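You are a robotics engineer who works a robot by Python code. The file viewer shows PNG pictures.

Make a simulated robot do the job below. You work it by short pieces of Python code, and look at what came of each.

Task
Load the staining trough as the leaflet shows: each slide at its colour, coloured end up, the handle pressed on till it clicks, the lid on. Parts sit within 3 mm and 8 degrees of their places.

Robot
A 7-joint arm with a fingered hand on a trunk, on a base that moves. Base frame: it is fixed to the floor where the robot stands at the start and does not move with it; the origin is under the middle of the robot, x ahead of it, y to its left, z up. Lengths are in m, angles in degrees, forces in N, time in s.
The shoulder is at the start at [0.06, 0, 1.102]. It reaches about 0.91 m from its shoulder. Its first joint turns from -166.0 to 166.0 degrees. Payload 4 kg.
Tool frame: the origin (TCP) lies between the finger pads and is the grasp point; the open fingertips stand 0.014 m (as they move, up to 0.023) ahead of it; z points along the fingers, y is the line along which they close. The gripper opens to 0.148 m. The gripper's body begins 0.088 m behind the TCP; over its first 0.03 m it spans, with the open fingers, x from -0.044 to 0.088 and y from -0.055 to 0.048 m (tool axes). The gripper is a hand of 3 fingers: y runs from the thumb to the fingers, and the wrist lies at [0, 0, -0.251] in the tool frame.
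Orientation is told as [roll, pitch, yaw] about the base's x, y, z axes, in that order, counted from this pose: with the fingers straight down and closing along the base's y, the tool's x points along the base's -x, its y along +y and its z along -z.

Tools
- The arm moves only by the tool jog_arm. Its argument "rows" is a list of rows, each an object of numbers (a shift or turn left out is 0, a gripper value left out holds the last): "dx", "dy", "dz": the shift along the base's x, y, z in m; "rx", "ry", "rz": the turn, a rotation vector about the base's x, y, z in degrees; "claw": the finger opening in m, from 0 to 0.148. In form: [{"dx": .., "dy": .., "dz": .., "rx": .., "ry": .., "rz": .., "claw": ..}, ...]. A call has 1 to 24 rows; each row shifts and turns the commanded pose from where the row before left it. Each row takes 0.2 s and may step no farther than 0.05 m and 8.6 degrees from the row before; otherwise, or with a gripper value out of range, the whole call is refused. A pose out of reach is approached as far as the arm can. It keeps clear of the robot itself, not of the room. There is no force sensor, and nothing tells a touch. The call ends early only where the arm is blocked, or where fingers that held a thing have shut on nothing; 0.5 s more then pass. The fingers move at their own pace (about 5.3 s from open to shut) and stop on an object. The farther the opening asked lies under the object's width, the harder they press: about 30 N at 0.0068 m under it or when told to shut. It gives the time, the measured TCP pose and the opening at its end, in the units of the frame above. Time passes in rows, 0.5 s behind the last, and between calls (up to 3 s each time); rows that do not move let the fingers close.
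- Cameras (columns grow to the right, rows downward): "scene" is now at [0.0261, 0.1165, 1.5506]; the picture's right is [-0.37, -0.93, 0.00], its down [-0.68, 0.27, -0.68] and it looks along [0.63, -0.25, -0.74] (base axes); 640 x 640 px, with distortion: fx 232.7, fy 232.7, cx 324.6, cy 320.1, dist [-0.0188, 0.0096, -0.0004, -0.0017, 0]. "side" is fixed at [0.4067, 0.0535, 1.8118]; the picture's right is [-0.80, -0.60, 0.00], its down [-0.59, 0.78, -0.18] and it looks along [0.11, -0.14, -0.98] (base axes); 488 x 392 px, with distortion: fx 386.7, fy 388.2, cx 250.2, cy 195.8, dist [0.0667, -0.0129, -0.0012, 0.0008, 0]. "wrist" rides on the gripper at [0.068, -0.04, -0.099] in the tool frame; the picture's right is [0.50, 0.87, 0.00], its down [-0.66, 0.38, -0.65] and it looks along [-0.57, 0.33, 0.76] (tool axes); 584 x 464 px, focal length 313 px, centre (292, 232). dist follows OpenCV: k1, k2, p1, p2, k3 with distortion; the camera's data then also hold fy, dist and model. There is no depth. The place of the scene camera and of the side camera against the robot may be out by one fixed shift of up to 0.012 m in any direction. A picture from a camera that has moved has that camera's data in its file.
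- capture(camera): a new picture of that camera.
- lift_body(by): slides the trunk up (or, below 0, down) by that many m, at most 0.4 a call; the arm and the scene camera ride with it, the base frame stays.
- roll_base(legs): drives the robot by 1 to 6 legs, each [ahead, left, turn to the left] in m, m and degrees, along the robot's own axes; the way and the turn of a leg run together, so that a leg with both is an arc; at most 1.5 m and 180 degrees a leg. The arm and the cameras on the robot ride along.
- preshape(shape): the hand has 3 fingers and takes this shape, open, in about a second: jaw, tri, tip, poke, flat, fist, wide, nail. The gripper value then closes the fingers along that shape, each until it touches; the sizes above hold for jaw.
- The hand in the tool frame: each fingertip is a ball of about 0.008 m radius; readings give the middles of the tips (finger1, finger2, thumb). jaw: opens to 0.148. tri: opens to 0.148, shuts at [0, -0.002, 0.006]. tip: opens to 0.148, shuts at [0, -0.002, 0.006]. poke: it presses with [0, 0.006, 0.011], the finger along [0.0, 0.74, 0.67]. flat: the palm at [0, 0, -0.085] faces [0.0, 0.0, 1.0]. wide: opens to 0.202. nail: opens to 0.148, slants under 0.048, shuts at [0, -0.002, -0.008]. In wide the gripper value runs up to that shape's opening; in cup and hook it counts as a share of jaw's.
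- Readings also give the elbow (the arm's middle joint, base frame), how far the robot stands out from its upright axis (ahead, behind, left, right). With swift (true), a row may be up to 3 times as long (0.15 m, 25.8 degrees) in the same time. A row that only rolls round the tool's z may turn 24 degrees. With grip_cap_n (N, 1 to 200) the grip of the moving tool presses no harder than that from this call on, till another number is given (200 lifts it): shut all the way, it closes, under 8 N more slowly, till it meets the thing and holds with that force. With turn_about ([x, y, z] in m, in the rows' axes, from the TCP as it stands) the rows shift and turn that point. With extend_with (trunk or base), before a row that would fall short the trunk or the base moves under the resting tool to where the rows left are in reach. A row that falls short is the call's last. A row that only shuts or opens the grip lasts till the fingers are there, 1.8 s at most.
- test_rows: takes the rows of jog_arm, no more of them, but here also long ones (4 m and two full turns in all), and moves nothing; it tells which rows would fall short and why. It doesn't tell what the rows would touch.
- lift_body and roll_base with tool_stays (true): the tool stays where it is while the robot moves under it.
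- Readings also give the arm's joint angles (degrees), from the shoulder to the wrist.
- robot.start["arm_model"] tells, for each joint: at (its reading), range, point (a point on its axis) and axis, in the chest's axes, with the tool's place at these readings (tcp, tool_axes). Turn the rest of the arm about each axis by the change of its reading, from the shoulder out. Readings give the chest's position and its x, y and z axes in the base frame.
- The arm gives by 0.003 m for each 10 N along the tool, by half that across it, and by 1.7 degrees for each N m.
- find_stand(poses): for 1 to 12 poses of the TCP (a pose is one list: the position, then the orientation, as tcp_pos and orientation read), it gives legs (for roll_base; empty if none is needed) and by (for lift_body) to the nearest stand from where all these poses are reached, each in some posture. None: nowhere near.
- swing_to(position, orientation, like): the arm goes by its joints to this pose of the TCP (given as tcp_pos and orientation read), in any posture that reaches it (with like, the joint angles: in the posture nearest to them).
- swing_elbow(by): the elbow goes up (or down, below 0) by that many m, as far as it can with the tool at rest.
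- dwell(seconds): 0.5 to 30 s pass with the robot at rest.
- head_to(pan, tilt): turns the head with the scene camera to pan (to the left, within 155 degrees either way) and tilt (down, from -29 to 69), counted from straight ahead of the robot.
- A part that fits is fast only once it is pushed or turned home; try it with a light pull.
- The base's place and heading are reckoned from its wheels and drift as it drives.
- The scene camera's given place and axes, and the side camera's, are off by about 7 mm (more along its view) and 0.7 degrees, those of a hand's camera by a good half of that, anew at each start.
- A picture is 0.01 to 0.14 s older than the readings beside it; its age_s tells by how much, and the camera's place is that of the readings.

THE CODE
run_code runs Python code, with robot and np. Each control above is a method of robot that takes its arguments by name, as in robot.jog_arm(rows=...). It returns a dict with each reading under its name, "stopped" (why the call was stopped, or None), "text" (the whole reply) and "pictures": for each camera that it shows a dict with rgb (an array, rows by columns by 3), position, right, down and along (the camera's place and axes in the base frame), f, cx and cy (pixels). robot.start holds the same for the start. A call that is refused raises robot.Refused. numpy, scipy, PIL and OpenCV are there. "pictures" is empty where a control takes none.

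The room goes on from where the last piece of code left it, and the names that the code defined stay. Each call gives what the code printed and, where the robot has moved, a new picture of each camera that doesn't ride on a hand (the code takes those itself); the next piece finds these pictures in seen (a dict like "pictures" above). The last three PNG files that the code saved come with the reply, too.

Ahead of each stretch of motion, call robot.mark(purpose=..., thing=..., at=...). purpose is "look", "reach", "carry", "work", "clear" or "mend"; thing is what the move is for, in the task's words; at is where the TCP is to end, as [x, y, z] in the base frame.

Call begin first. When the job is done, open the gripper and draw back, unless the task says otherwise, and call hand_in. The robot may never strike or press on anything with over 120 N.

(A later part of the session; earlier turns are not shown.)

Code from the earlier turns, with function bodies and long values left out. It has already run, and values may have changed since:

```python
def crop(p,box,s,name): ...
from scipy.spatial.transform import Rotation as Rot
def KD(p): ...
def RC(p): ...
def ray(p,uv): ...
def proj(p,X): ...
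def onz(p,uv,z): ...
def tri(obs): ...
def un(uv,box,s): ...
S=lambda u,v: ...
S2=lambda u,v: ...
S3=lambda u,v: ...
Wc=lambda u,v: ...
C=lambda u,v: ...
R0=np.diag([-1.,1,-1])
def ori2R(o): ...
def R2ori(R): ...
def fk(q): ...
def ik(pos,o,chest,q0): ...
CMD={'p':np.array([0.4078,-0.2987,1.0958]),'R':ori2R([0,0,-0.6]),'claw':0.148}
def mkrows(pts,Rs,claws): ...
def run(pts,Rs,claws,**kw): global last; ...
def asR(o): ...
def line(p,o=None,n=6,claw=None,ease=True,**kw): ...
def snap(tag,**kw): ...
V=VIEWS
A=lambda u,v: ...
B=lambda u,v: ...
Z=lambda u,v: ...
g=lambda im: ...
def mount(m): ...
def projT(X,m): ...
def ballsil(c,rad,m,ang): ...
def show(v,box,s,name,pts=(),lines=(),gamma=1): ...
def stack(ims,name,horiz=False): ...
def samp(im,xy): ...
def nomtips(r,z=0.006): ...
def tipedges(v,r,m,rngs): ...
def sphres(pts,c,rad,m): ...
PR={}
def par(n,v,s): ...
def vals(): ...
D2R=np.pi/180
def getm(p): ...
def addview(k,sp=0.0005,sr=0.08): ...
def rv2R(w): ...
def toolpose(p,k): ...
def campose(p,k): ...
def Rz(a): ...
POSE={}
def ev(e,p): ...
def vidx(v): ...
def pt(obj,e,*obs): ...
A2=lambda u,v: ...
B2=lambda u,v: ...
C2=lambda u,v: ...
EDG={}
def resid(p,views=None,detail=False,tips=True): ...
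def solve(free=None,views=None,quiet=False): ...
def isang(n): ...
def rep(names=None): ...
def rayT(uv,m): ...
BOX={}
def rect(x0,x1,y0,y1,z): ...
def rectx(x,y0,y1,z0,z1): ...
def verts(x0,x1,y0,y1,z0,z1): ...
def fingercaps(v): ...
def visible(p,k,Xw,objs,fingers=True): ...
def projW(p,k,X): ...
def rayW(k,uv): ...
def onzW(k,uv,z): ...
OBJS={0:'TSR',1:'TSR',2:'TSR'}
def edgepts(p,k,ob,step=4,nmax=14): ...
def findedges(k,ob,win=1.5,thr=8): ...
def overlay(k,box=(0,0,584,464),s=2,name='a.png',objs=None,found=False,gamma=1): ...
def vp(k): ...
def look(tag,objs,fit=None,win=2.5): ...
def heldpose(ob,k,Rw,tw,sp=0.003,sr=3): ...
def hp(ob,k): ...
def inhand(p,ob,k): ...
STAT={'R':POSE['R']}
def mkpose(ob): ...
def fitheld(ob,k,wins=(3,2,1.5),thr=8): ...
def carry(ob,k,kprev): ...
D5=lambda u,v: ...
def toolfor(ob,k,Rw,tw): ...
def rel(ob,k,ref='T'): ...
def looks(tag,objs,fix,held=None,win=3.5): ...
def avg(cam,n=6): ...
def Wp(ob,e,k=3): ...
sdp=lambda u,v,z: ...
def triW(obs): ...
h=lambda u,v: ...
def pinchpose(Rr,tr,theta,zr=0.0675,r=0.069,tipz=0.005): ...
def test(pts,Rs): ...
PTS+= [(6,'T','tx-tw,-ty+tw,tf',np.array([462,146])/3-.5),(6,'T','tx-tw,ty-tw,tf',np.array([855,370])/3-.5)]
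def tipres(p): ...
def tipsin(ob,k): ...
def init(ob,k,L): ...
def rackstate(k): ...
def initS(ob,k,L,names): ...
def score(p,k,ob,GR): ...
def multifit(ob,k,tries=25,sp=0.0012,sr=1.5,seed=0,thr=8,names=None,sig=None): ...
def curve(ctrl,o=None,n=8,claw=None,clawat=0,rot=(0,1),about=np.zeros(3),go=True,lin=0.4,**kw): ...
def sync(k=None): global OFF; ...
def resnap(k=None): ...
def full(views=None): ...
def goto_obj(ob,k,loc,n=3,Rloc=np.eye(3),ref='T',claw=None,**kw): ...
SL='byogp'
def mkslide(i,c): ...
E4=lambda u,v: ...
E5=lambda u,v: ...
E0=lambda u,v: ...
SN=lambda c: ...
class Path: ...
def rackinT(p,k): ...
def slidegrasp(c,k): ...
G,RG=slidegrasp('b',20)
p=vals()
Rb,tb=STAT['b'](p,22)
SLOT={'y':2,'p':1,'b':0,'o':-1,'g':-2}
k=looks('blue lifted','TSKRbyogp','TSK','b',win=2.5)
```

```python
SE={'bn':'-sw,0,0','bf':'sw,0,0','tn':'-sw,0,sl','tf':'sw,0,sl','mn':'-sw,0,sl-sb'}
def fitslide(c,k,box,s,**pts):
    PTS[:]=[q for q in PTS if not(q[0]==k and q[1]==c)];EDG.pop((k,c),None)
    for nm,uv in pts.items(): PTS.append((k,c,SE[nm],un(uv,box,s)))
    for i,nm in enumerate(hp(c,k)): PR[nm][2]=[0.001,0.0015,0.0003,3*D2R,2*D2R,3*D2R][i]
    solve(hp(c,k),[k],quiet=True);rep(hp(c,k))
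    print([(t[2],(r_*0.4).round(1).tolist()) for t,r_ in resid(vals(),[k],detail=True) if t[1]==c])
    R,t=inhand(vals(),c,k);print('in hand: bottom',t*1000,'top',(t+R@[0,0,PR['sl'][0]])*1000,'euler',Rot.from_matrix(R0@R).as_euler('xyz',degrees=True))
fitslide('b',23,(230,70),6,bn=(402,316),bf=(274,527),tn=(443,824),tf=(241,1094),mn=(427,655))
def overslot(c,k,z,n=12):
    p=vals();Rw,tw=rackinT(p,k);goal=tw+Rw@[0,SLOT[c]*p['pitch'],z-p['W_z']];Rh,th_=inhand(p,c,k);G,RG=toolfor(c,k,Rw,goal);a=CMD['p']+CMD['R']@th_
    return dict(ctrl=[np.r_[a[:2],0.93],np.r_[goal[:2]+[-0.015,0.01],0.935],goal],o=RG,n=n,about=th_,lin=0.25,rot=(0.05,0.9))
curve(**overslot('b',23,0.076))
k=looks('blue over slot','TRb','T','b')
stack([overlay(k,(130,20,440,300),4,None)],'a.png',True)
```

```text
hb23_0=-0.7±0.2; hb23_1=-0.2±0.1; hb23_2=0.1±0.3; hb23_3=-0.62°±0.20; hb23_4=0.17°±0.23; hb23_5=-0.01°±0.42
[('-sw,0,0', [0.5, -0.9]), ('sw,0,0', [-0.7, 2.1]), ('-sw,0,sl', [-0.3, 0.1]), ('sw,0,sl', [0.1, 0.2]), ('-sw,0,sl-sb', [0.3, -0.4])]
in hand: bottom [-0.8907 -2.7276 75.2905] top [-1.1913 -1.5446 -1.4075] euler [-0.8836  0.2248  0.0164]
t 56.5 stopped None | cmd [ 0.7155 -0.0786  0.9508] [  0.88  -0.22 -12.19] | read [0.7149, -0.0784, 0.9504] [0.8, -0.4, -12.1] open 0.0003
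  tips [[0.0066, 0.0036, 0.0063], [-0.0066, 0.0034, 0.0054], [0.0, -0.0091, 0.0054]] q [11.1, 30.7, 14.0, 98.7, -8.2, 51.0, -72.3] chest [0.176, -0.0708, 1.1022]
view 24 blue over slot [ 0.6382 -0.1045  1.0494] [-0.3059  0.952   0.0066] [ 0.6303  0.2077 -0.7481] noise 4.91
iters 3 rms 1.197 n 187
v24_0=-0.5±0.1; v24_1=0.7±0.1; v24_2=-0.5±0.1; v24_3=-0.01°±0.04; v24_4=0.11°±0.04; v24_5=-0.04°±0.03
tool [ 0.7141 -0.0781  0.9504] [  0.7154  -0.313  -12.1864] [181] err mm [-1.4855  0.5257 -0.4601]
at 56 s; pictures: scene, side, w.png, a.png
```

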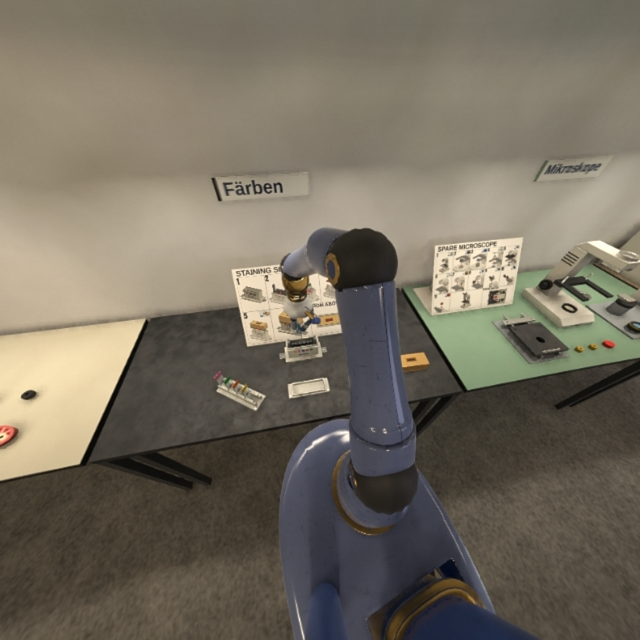

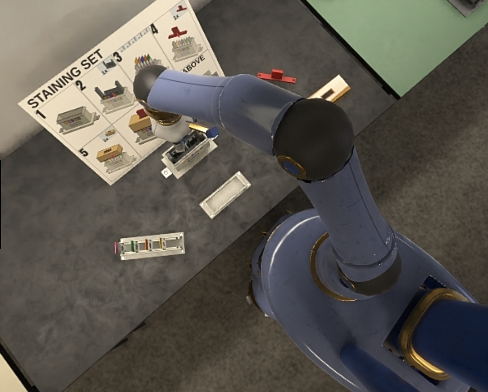

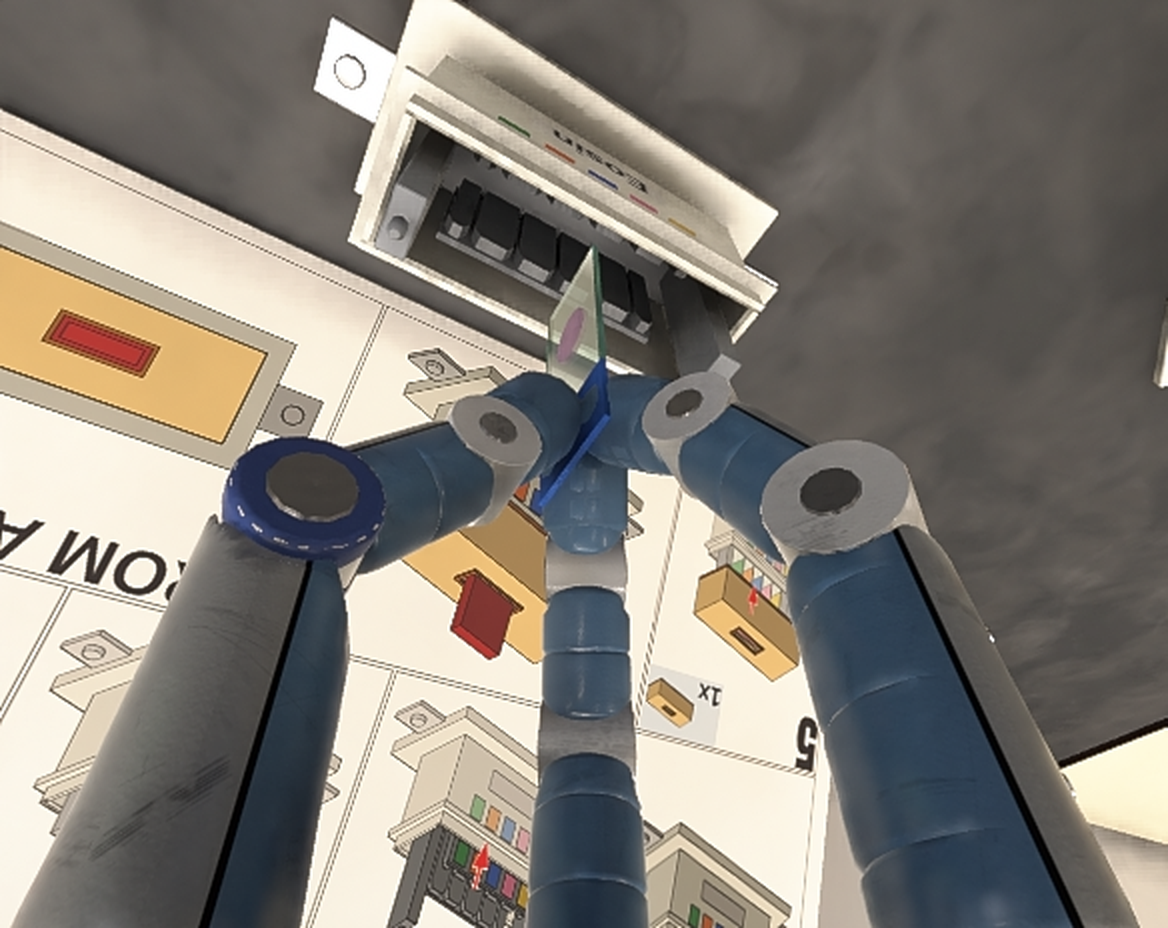

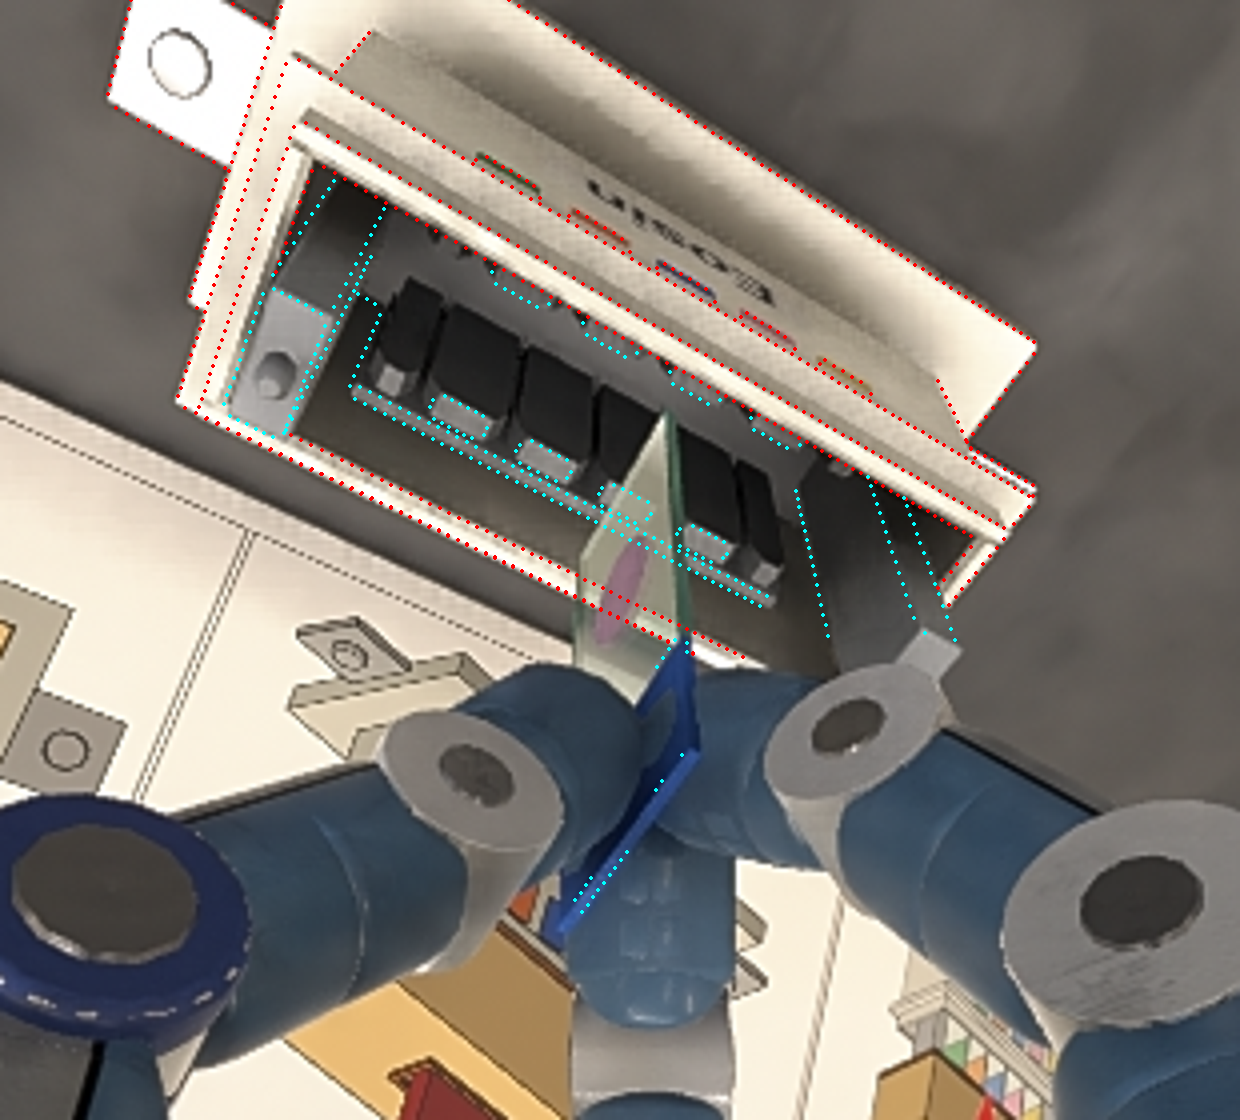

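```python
for c in SL: BOX[c]=['-sw,sw,-st,st,0,sl']
WN=['W_x','W_y','W_a','W_z']
for w in (2,1.3): findedges(24,'R',w,5);findedges(24,'T',1.3);solve(WN+vp(24),[24])
rep(WN+vp(24));rel('b',24,'R')
def slideview(c,k,name='a.png'):
    box=(255,100,325,265);s=8
    L=[(projW(vals(),k,[Wp(c,e,k) for e in('-sw,0,0','sw,0,0','sw,0,sl','-sw,0,sl','-sw,0,0')]),'red')]
    if 'R' in OBJS[k]: L+=[(projW(vals(),k,[Wp('R',f'{x},{SLOT[c]}*pitch,wh',k) for x in('-sw','sw')]),'yellow')]
    stack([show(V[k],box,s,None,gamma=0.8),show(V[k],box,s,None,lines=L,gamma=0.8)],name,True)
slideview('b',24)
```

```text
iters 4 rms 1.222 n 325
iters 3 rms 1.114 n 332
W_x=-0.2±0.1; W_y=0.6±0.0; W_a=0.16°±0.06; W_z=9.3±0.2; v24_0=-0.5±0.1; v24_1=0.8±0.1; v24_2=-0.5±0.1; v24_3=-0.03°±0.03; v24_4=0.07°±0.04; v24_5=-0.04°±0.03
b in R mm [-1.2433 -0.6242 66.2692] deg [-0.1878 -0.127  -0.1623]
at 56 s; pictures: a.png
```

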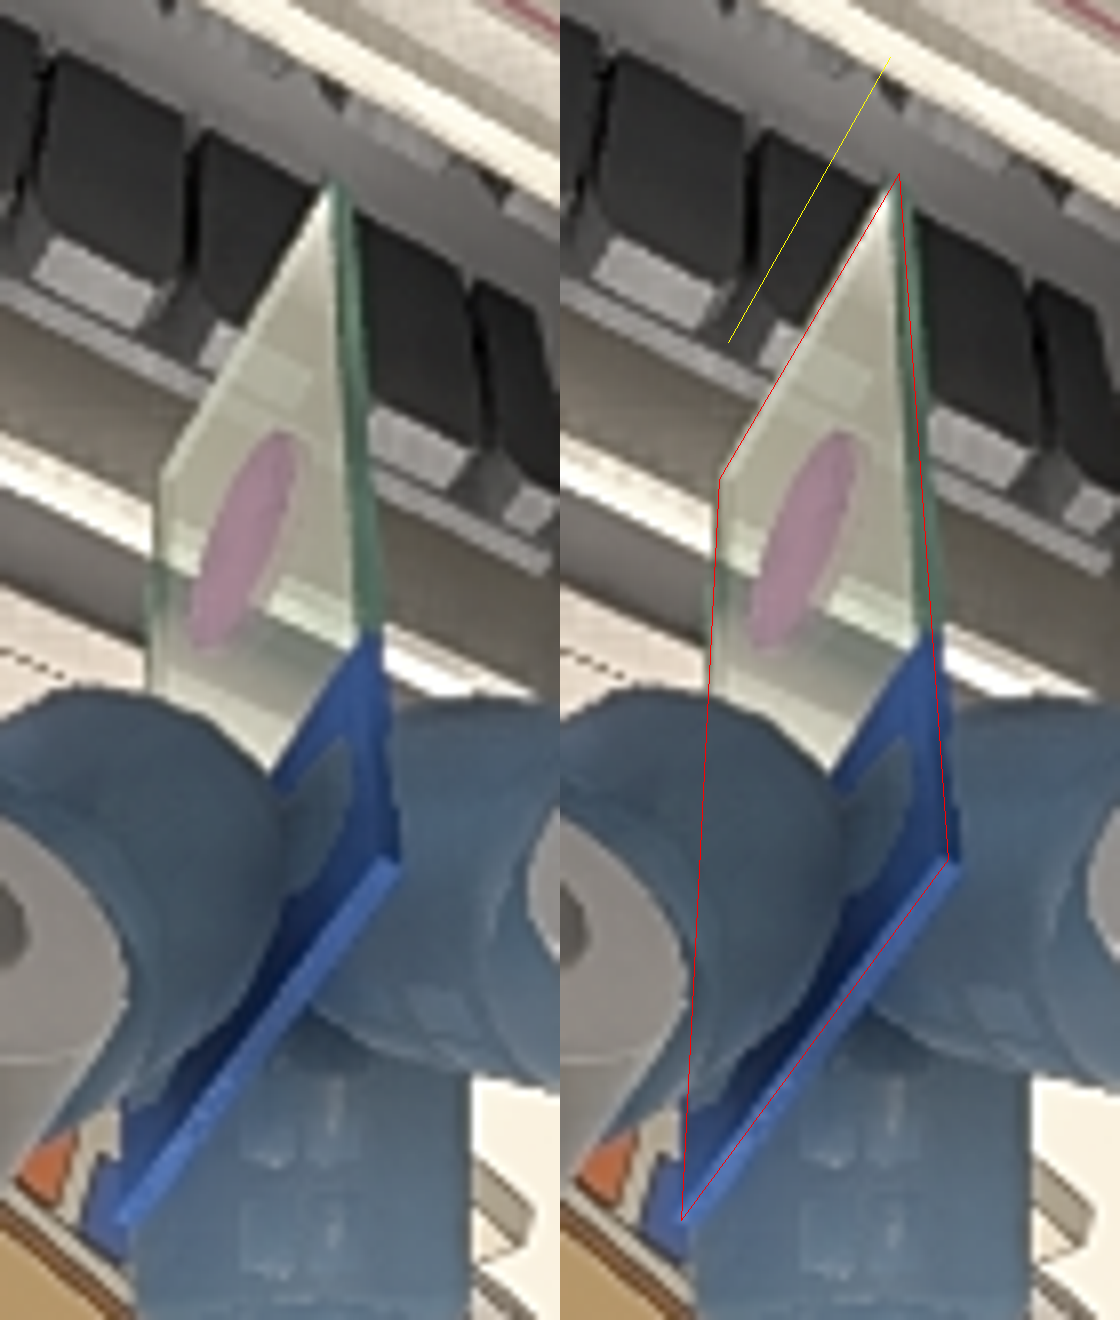

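```python
SE['bn']='-sw+.0003,0,0';SE['bf']='sw-.0003,0,0'
fitslide('b',24,(255,100),8,bn=(341,181),bf=(160,473),tn=(391,858),tf=(122,1222),mn=(371,632))
def delta(ob,k,loc,ref='R',pt=(0,0,0)):
    p=vals();R,t=POSE[ob](p,k);Rr,tr=POSE[ref](p,k);return tr+Rr@np.array(loc)-(t+R@np.array(pt))
d=delta('b',24,[0,0,0.0445]);print(d)
line(CMD['p']+d*[0.85,0.85,1],None,n=4)
k=looks('blue at mouth','TRb','TR','b',win=2.5);rel('b',k,'R');slideview('b',k,'w.png')
```

```text
hb24_0=0.0±0.2; hb24_1=0.0±0.1; hb24_2=-0.0±0.3; hb24_3=-0.02°±0.16; hb24_4=-0.04°±0.17; hb24_5=0.29°±0.39
[('-sw+.0003,0,0', [-0.3, -0.3]), ('sw-.0003,0,0', [0.1, 0.4]), ('-sw,0,sl', [-0.1, 0.3]), ('sw,0,sl', [-0.1, -0.3]), ('-sw,0,sl-sb', [0.3, -0.1])]
in hand: bottom [-0.9199 -2.6797 75.2754] top [-1.1706 -1.5247 -1.4232] euler [-0.8637  0.1832 -0.2722]
[ 0.0013  0.0003 -0.0218]
t 57.5 stopped None | cmd [ 0.7166 -0.0784  0.9291] [  0.88  -0.22 -12.19] | read [0.7171, -0.0787, 0.9286] [0.8, -0.5, -12.1] open 0.0003
  tips [[0.0066, 0.0036, 0.0063], [-0.0066, 0.0034, 0.0054], [0.0, -0.0091, 0.0054]] q [10.6, 33.1, 13.5, 99.2, -8.9, 48.1, -71.7] chest [0.1762, -0.0708, 1.1022]
view 25 blue at mouth [ 0.6402 -0.1035  1.0258] [-0.3045  0.9525  0.0095] [ 0.6306  0.2091 -0.7475] noise 4.45
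iters 2 rms 1.054 n 304
v25_0=-0.1±0.1; v25_1=0.7±0.0; v25_2=-0.1±0.1; v25_3=-0.17°±0.02; v25_4=0.11°±0.04; v25_5=-0.02°±0.02
tool [ 0.7165 -0.0777  0.9281] [  0.6401  -0.3806 -12.2087] [183, 115] err mm [-0.123   0.6496 -0.9369]
b in R mm [ 1.2322  0.2006 43.986 ] deg [-0.2218 -0.1944 -0.4702]
at 58 s; pictures: scene, side, w.png
```

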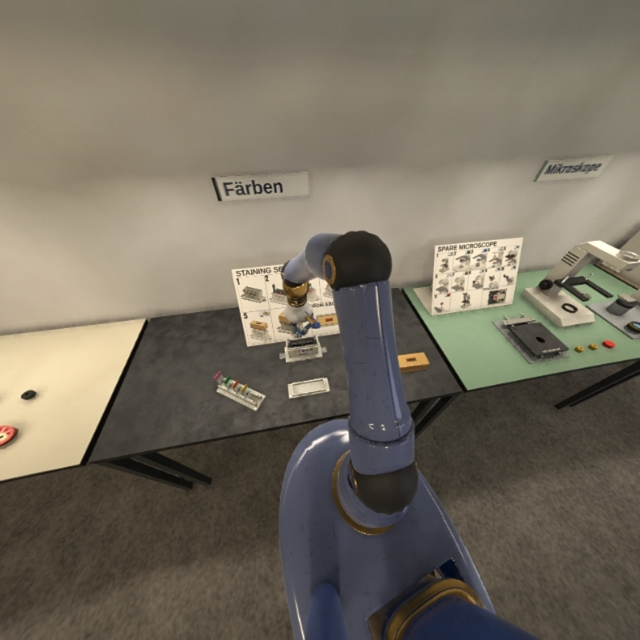

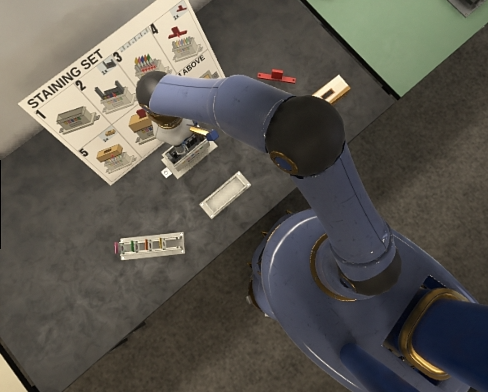

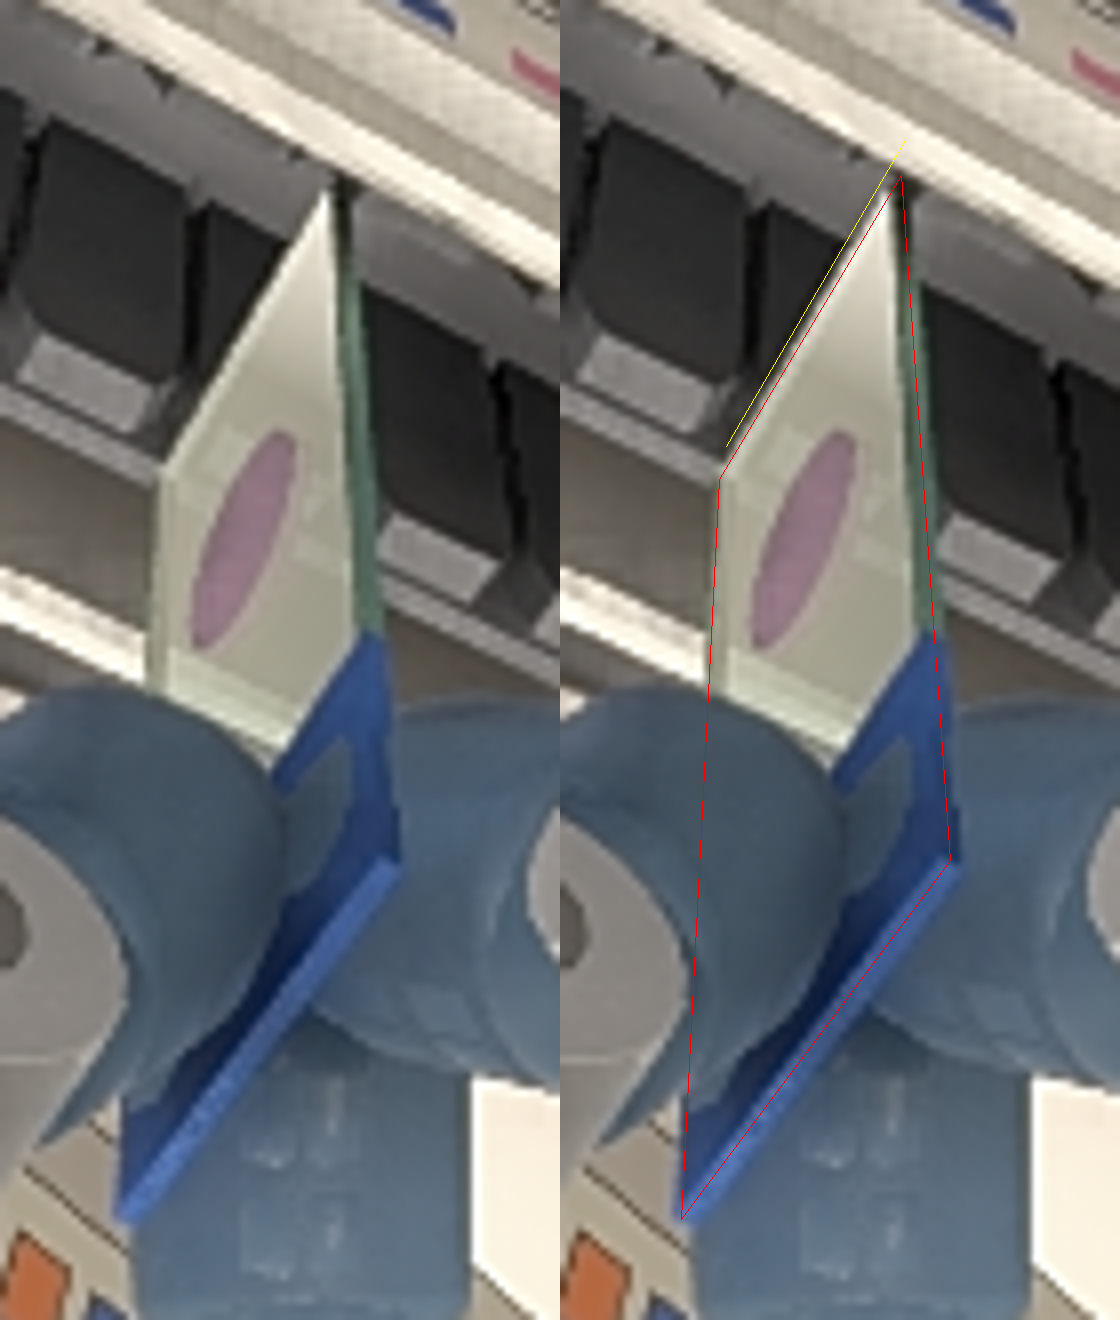

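```python
d=delta('b',25,[0,0,0.044]);d[2]=0
Path().steps([d+[0,0,z] for z in (-0.001,-0.003,-0.007,-0.012)]).go()
k=looks('blue entering','TRb','TR','b',win=2.5);rel('b',k,'R');slideview('b',k,'w.png')
```

```text
t 58.8 stopped None | cmd [ 0.7154 -0.0783  0.9171] [  0.88  -0.22 -12.19] | read [0.7145, -0.0777, 0.9158] [0.8, -0.5, -12.1] open 0.0004
  tips [[0.0066, 0.0036, 0.0063], [-0.0066, 0.0034, 0.0054], [0.0, -0.0091, 0.0054]] q [10.5, 34.1, 13.3, 100.1, -9.3, 46.3, -71.5] chest [0.176, -0.0708, 1.1022]
view 26 blue entering [ 0.6382 -0.1029  1.0135] [-0.3055  0.9522  0.0087] [ 0.6309  0.2092 -0.7471] noise 3.94
iters 3 rms 1.191 n 294
v26_0=0.3±0.1; v26_1=-0.1±0.0; v26_2=0.1±0.1; v26_3=-0.13°±0.02; v26_4=0.13°±0.04; v26_5=-0.07°±0.02
tool [ 0.7147 -0.0777  0.9159] [  0.6614  -0.3752 -12.227 ] [178, 110] err mm [-0.6965  0.6242 -1.2083]
b in R mm [-0.5633 -0.1165 31.7137] deg [-0.2005 -0.1889 -0.4885]
at 59 s; pictures: scene, side, w.png
```

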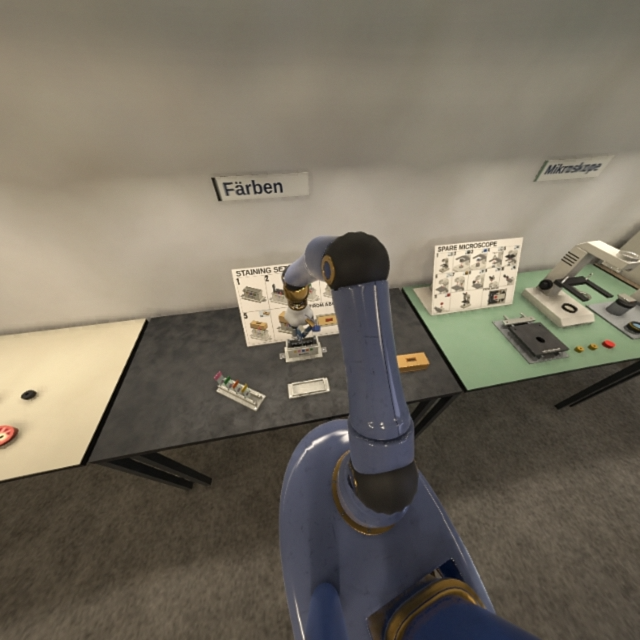

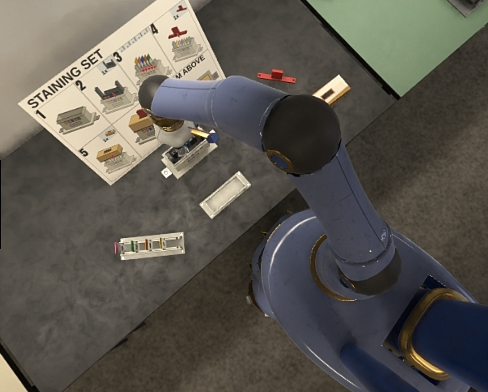

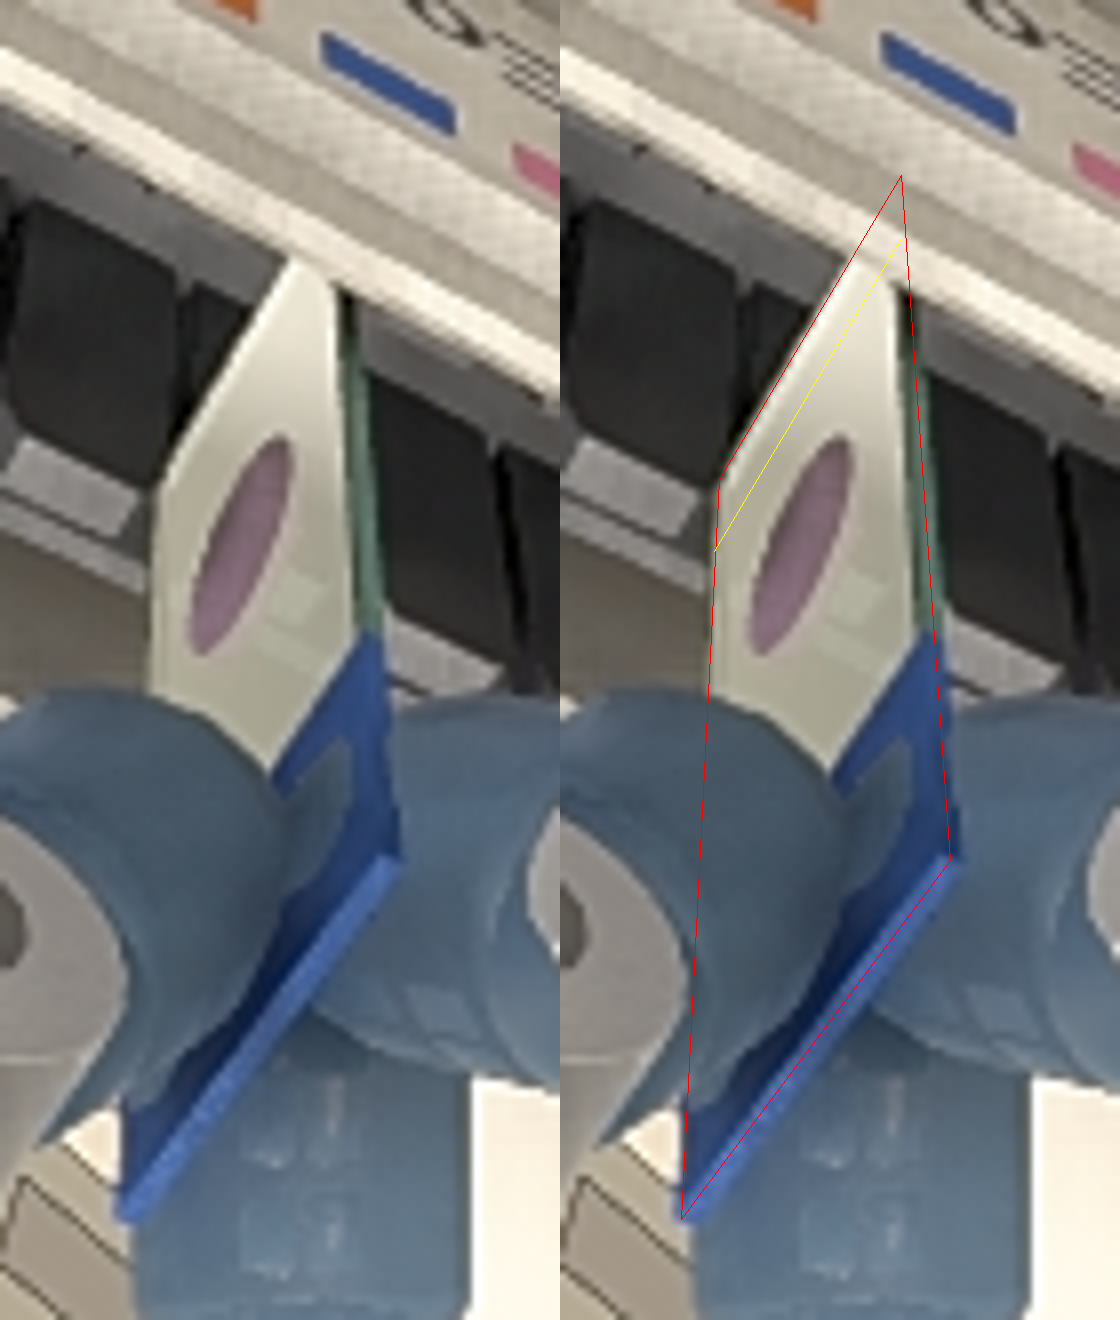

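```python
line(CMD['p']+[0.0003,0,-0.0285],None,n=5)
robot.mark(purpose='clear',thing='blue slide',at=(CMD['p']+[0,0,0.03]).tolist())
Path().hold(1,0.023).steps([[0,0,.005],[0,0,.016],[0,0,.03]]).go()
def mkseated(c):
    par(c+'L_a',0,1.5*D2R);par(c+'DX',0,0.0006);par(c+'DY',0,0.0004);par(c+'DZ',0.002,0.003)
    old=STAT[c];k0=len(V)
    def f(p,k):
        if k<k0: return old(p,k)
        R,t=rackinT(p,k);return R@rv2R([p[c+'L_a'],0,0]),t+R@np.array([p[c+'DX'],SLOT[c]*p['pitch']+p[c+'DY'],p[c+'DZ']])
    STAT[c]=f
def fitseated(c,k):
    N=[c+s for s in('L_a','DX','DY','DZ')]
    for w in (4,2.5,1.3): findedges(k,c,w,5);solve(N,[k],quiet=True)
    rep(N)
mkseated('b')
k=looks('blue seated','TRb','TR',win=2.5);fitseated('b',k)
overlay(k,(130,20,440,300),4,'w.png')
```

```text
t 60.0 stopped None | cmd [ 0.7157 -0.0783  0.8886] [  0.88  -0.22 -12.19] | read [0.7149, -0.0792, 0.8876] [0.8, -0.5, -12.1] open 0.0003
  tips [[0.0066, 0.0036, 0.0063], [-0.0066, 0.0034, 0.0054], [0.0, -0.0091, 0.0054]] q [10.1, 37.1, 12.6, 100.8, -10.2, 42.6, -70.9] chest [0.1762, -0.0708, 1.1022]
t 62.2 stopped None | cmd [ 0.7157 -0.0783  0.9186] [  0.88  -0.22 -12.19] | read [0.7159, -0.0767, 0.918] [0.8, -0.6, -12.1] open 0.0232
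  tips [[0.0167, 0.0104, 0.0052], [-0.017, 0.0107, 0.0065], [-0.0005, -0.019, 0.0062]] q [10.5, 34.1, 13.4, 99.7, -9.4, 46.6, -71.3] chest [0.1759, -0.0708, 1.1022]
view 27 blue seated [ 0.6397 -0.102   1.0155] [-0.3044  0.9525  0.0076] [ 0.6318  0.2079 -0.7467] noise 4.27
iters 4 rms 1.38 n 296
v27_0=0.3±0.1; v27_1=-0.3±0.0; v27_2=0.8±0.1; v27_3=-0.24°±0.02; v27_4=0.01°±0.04; v27_5=-0.08°±0.03
tool [ 0.7162 -0.0771  0.9186] [  0.558   -0.5927 -12.275 ] [174, 116] err mm [0.4585 1.2581 0.0524]
bL_a=-1.72°±0.25; bDX=0.7±0.5; bDY=-2.1±0.2; bDZ=0.8±1.1
at 62 s; pictures: scene, side, w.png
```

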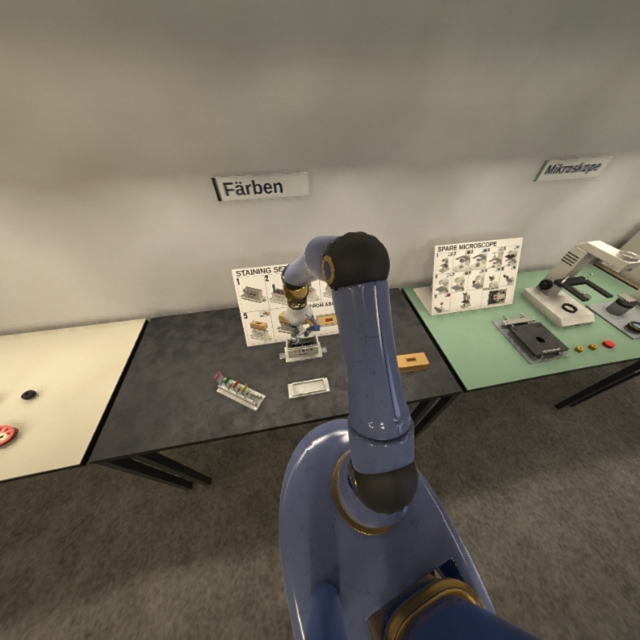

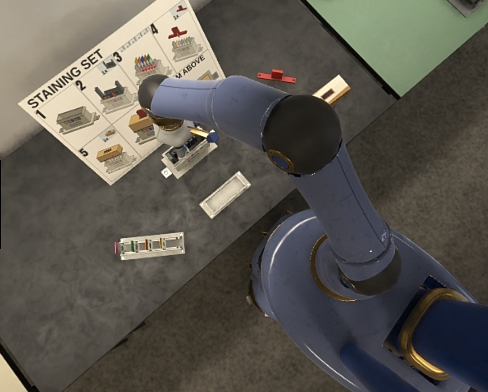

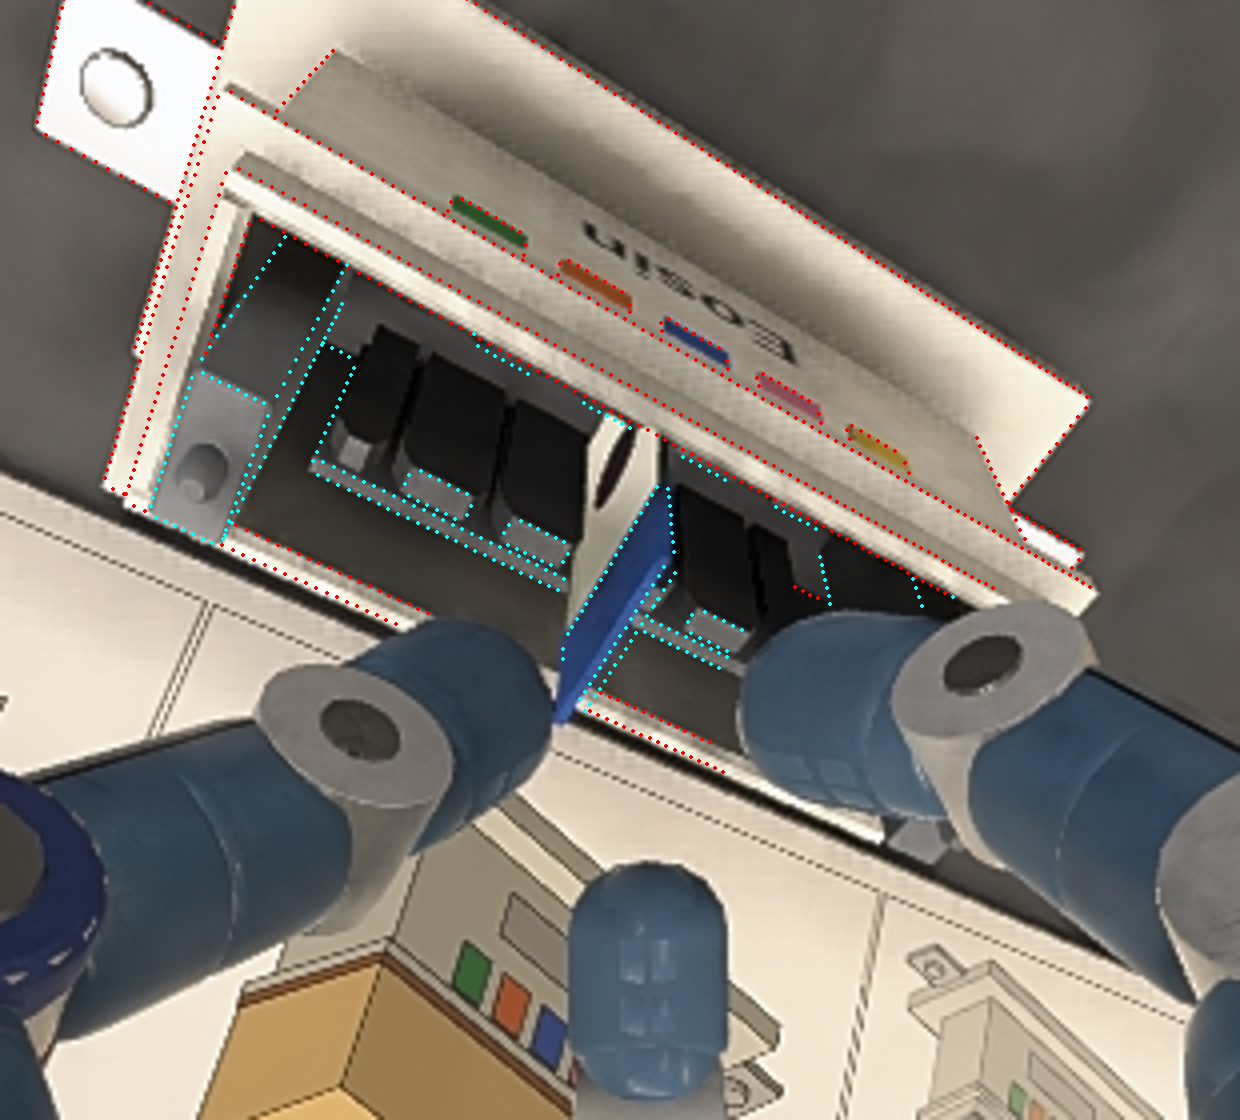

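```python
def seatpts(c,k,box,s,**pts):
    EDG.pop((k,c),None)
    for nm,uv in pts.items(): PTS.append((k,c,SE[nm],un(uv,box,s)))
    N=[c+s for s in('L_a','DX','DY','DZ')];solve(N,[k],quiet=True);rep(N)
seatpts('b',27,(130,20),4,tn=(669,560),tf=(560,721),mn=(666,484))
def slidegrasp(c,k):
    p=vals();Rk,_=POSE['K'](p,k);R,t=STAT[c](p,k);a=R@[0,0,p['sl']-0.0055]+t;b=t+[0,0,p['sl']-0.0055]
    return 0.35*a+0.65*b+Rk@[0,0.0019,0.006],ori2R([0,0,p['K_a']/D2R])
NAME={'b':'blue','y':'yellow','o':'orange','g':'green','p':'pink'}
def reach(c,left,n=11):
    G,RG=slidegrasp(c,20)
    robot.mark(purpose='reach',thing=NAME[c]+' slide',at=G.tolist())
    Path().curve([CMD['p']+[-0.01,0.015,0.025],G+[0,0,0.075],G+[0,0,0.026]],RG,n=n,lin=0.25).steps([[0,0,-.009],[0,0,-.017],[0,0,-.023],[0,0,-.026]]).go()
    k=looks('at '+NAME[c],'TSKR'+left,'TSK',win=2.5);tipsin(c,k)
    overlay(k,(200,90,400,290),5,'w.png');return k
k=reach('y','yogp')
```

```text
bL_a=0.44°±0.34; bDX=0.9±0.4; bDY=0.0±0.4; bDZ=0.5±0.9
t 65.7 stopped None | cmd [0.614  0.15   0.8815] [  0.     0.   -47.27] | read [0.6139, 0.1494, 0.8808] [-0.2, -0.1, -47.0] open 0.0233
  tips [[0.0167, 0.0104, 0.0052], [-0.017, 0.0107, 0.0065], [-0.0005, -0.019, 0.0062]] q [-24.7, 32.9, 8.1, 109.8, -7.4, 37.9, -6.3] chest [0.176, -0.0708, 1.1022]
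view 28 at yellow [0.5377 0.1731 0.9798] [ 0.2931  0.956  -0.0039] [ 0.6236 -0.1943 -0.7573] noise 5.07
iters 1 rms 0.715 n 72
v28_0=-0.6±0.1; v28_1=0.6±0.1; v28_2=-0.2±0.2; v28_3=0.08°±0.05; v28_4=-0.10°±0.04; v28_5=-0.05°±0.02
tool [0.6128 0.1501 0.8806] [ -0.092   -0.0818 -47.0761] [15, 16, 35] err mm [-1.2747  0.1532 -0.9201]
tips in y [[-17.6, 12.6, 70.8], [16.1, 12.8, 69.5], [-0.5, -16.8, 70.5]]
at 66 s; pictures: scene, side, w.png
```

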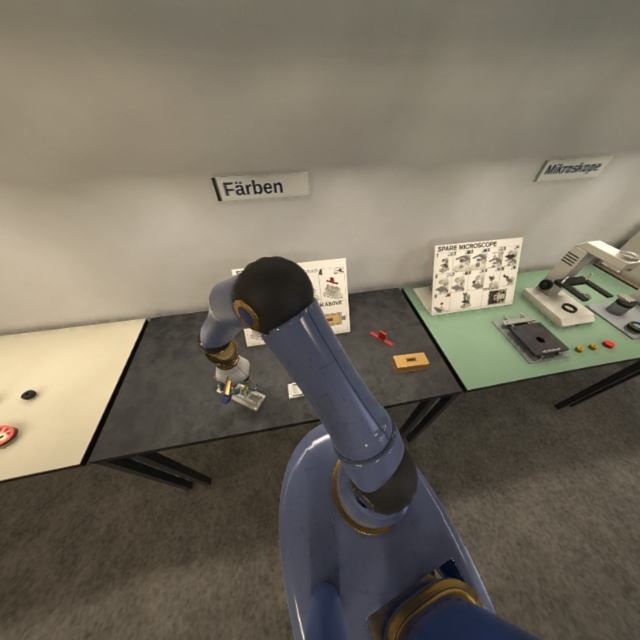

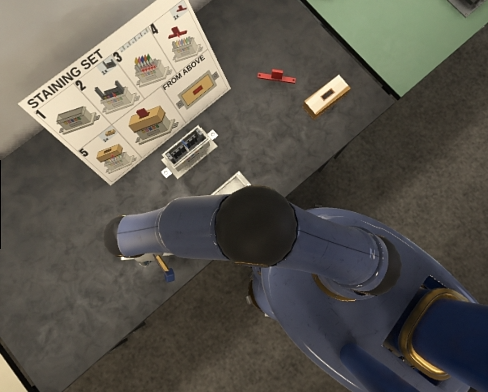

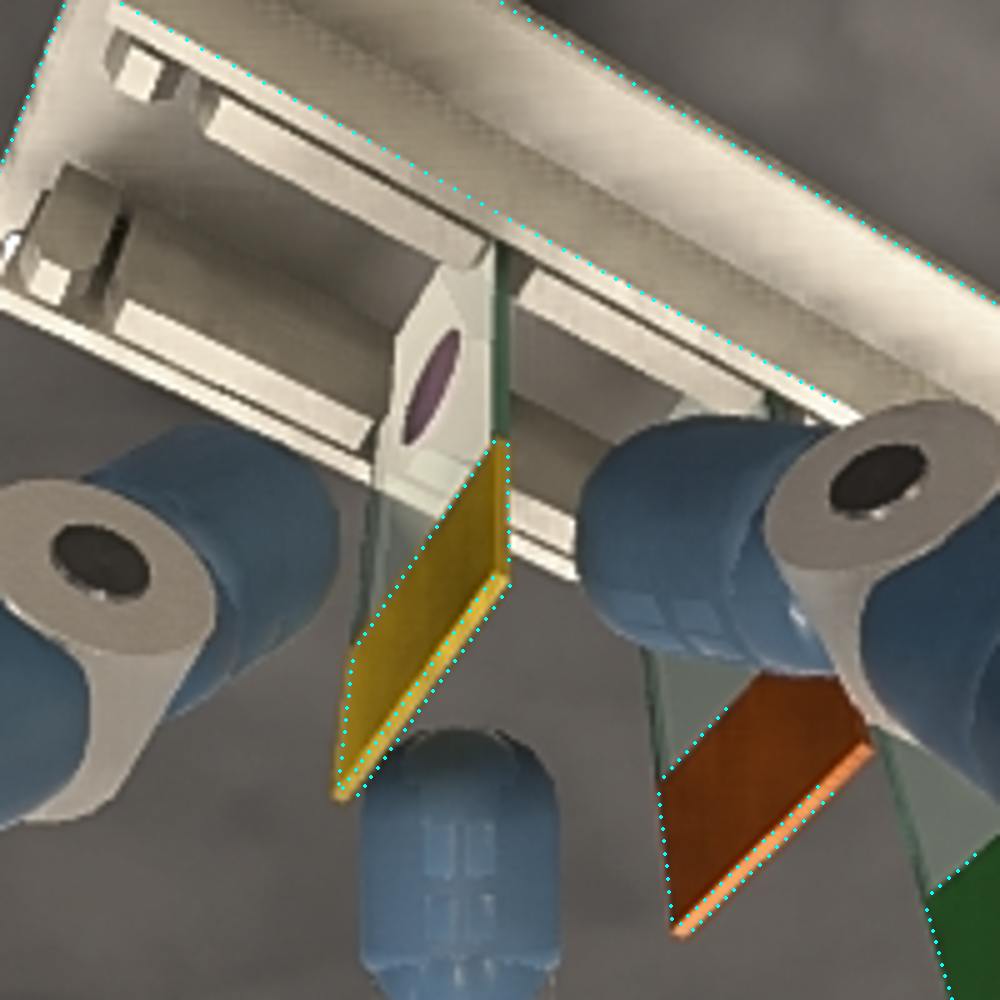

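```python
def pickcarry(c,k,seated,n=11):
    p=vals();R,t=toolpose(p,k);Rs,ts=STAT[c](p,k);top=R.T@(ts+Rs@[0,0,p['sl']]-t);top[1]=-0.0015
    Rh=R0@rv2R([-0.6*D2R,0,0]);th_=top-Rh@[0,0,p['sl']];heldpose(c,k,R@Rh,R@th_+t)
    Path().hold(1,0.0).go(grip_cap_n=5)
    Rw,tw=rackinT(p,k);goal=tw+Rw@[0,SLOT[c]*p['pitch'],0.104-p['W_z']]+[0.0004,-0.0006,0];G,RG=toolfor(c,k,Rw,goal)
    robot.mark(purpose='carry',thing=NAME[c]+' slide',at=(G-[0,0,0.078]).tolist())
    pa=Path().steps([[0,0,z] for z in (0.005,0.015,0.029)]);a=CMD['p']+CMD['R']@th_
    pa.curve([np.r_[a[:2],0.92],np.r_[goal[:2]+[-0.005,0.005],0.95],goal],RG,n=n,about=th_,lin=0.4,rot=(0.05,0.9)).steps([[0,0,z] for z in(-.011,-.020,-.026,-.028)]).go()
    k=looks(NAME[c]+' over slot','TR'+seated+c,'TR',c);rel(c,k,'R');slideview(c,k);return k
k=pickcarry('y',28,'b')
```

```text
t 67.2 stopped None | cmd [0.614  0.15   0.8815] [  0.     0.   -47.27] | read [0.6139, 0.1494, 0.8807] [-0.2, -0.1, -47.0] open 0.0003
  tips [[0.0067, 0.0053, 0.0066], [-0.0071, 0.0049, 0.0057], [-0.0003, -0.0079, 0.0061]] q [-24.7, 32.9, 8.1, 109.9, -7.4, 37.9, -6.3] chest [0.176, -0.0708, 1.1022]
t 71.1 stopped None | cmd [ 0.7222 -0.0495  0.9519] [  0.6    0.   -12.01] | read [0.7219, -0.0481, 0.9515] [0.5, -0.1, -11.8] open 0.0014
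  tips [[0.0069, 0.0043, 0.0054], [-0.0069, 0.0036, 0.0046], [0.0, -0.0092, 0.0056]] q [4.1, 31.7, 9.7, 96.2, -5.9, 52.3, -71.0] chest [0.176, -0.0708, 1.1024]
view 29 yellow over slot [ 0.6471 -0.0741  1.0498] [-0.3103  0.9506  0.0063] [ 0.6226  0.2082 -0.7543] noise 3.98
iters 3 rms 1.17 n 322
v29_0=-0.4±0.1; v29_1=-0.2±0.1; v29_2=-0.2±0.1; v29_3=-0.10°±0.03; v29_4=-0.03°±0.04; v29_5=0.04°±0.03
tool [ 0.7217 -0.0486  0.9512] [  0.3623  -0.0883 -11.8255] [165, 151] err mm [-0.5824  0.8846 -0.698 ]
y in R mm [-0.1141 29.7464 65.9917] deg [-0.2377 -0.0883  0.1831]
at 71 s; pictures: scene, side, w.png, a.png
```

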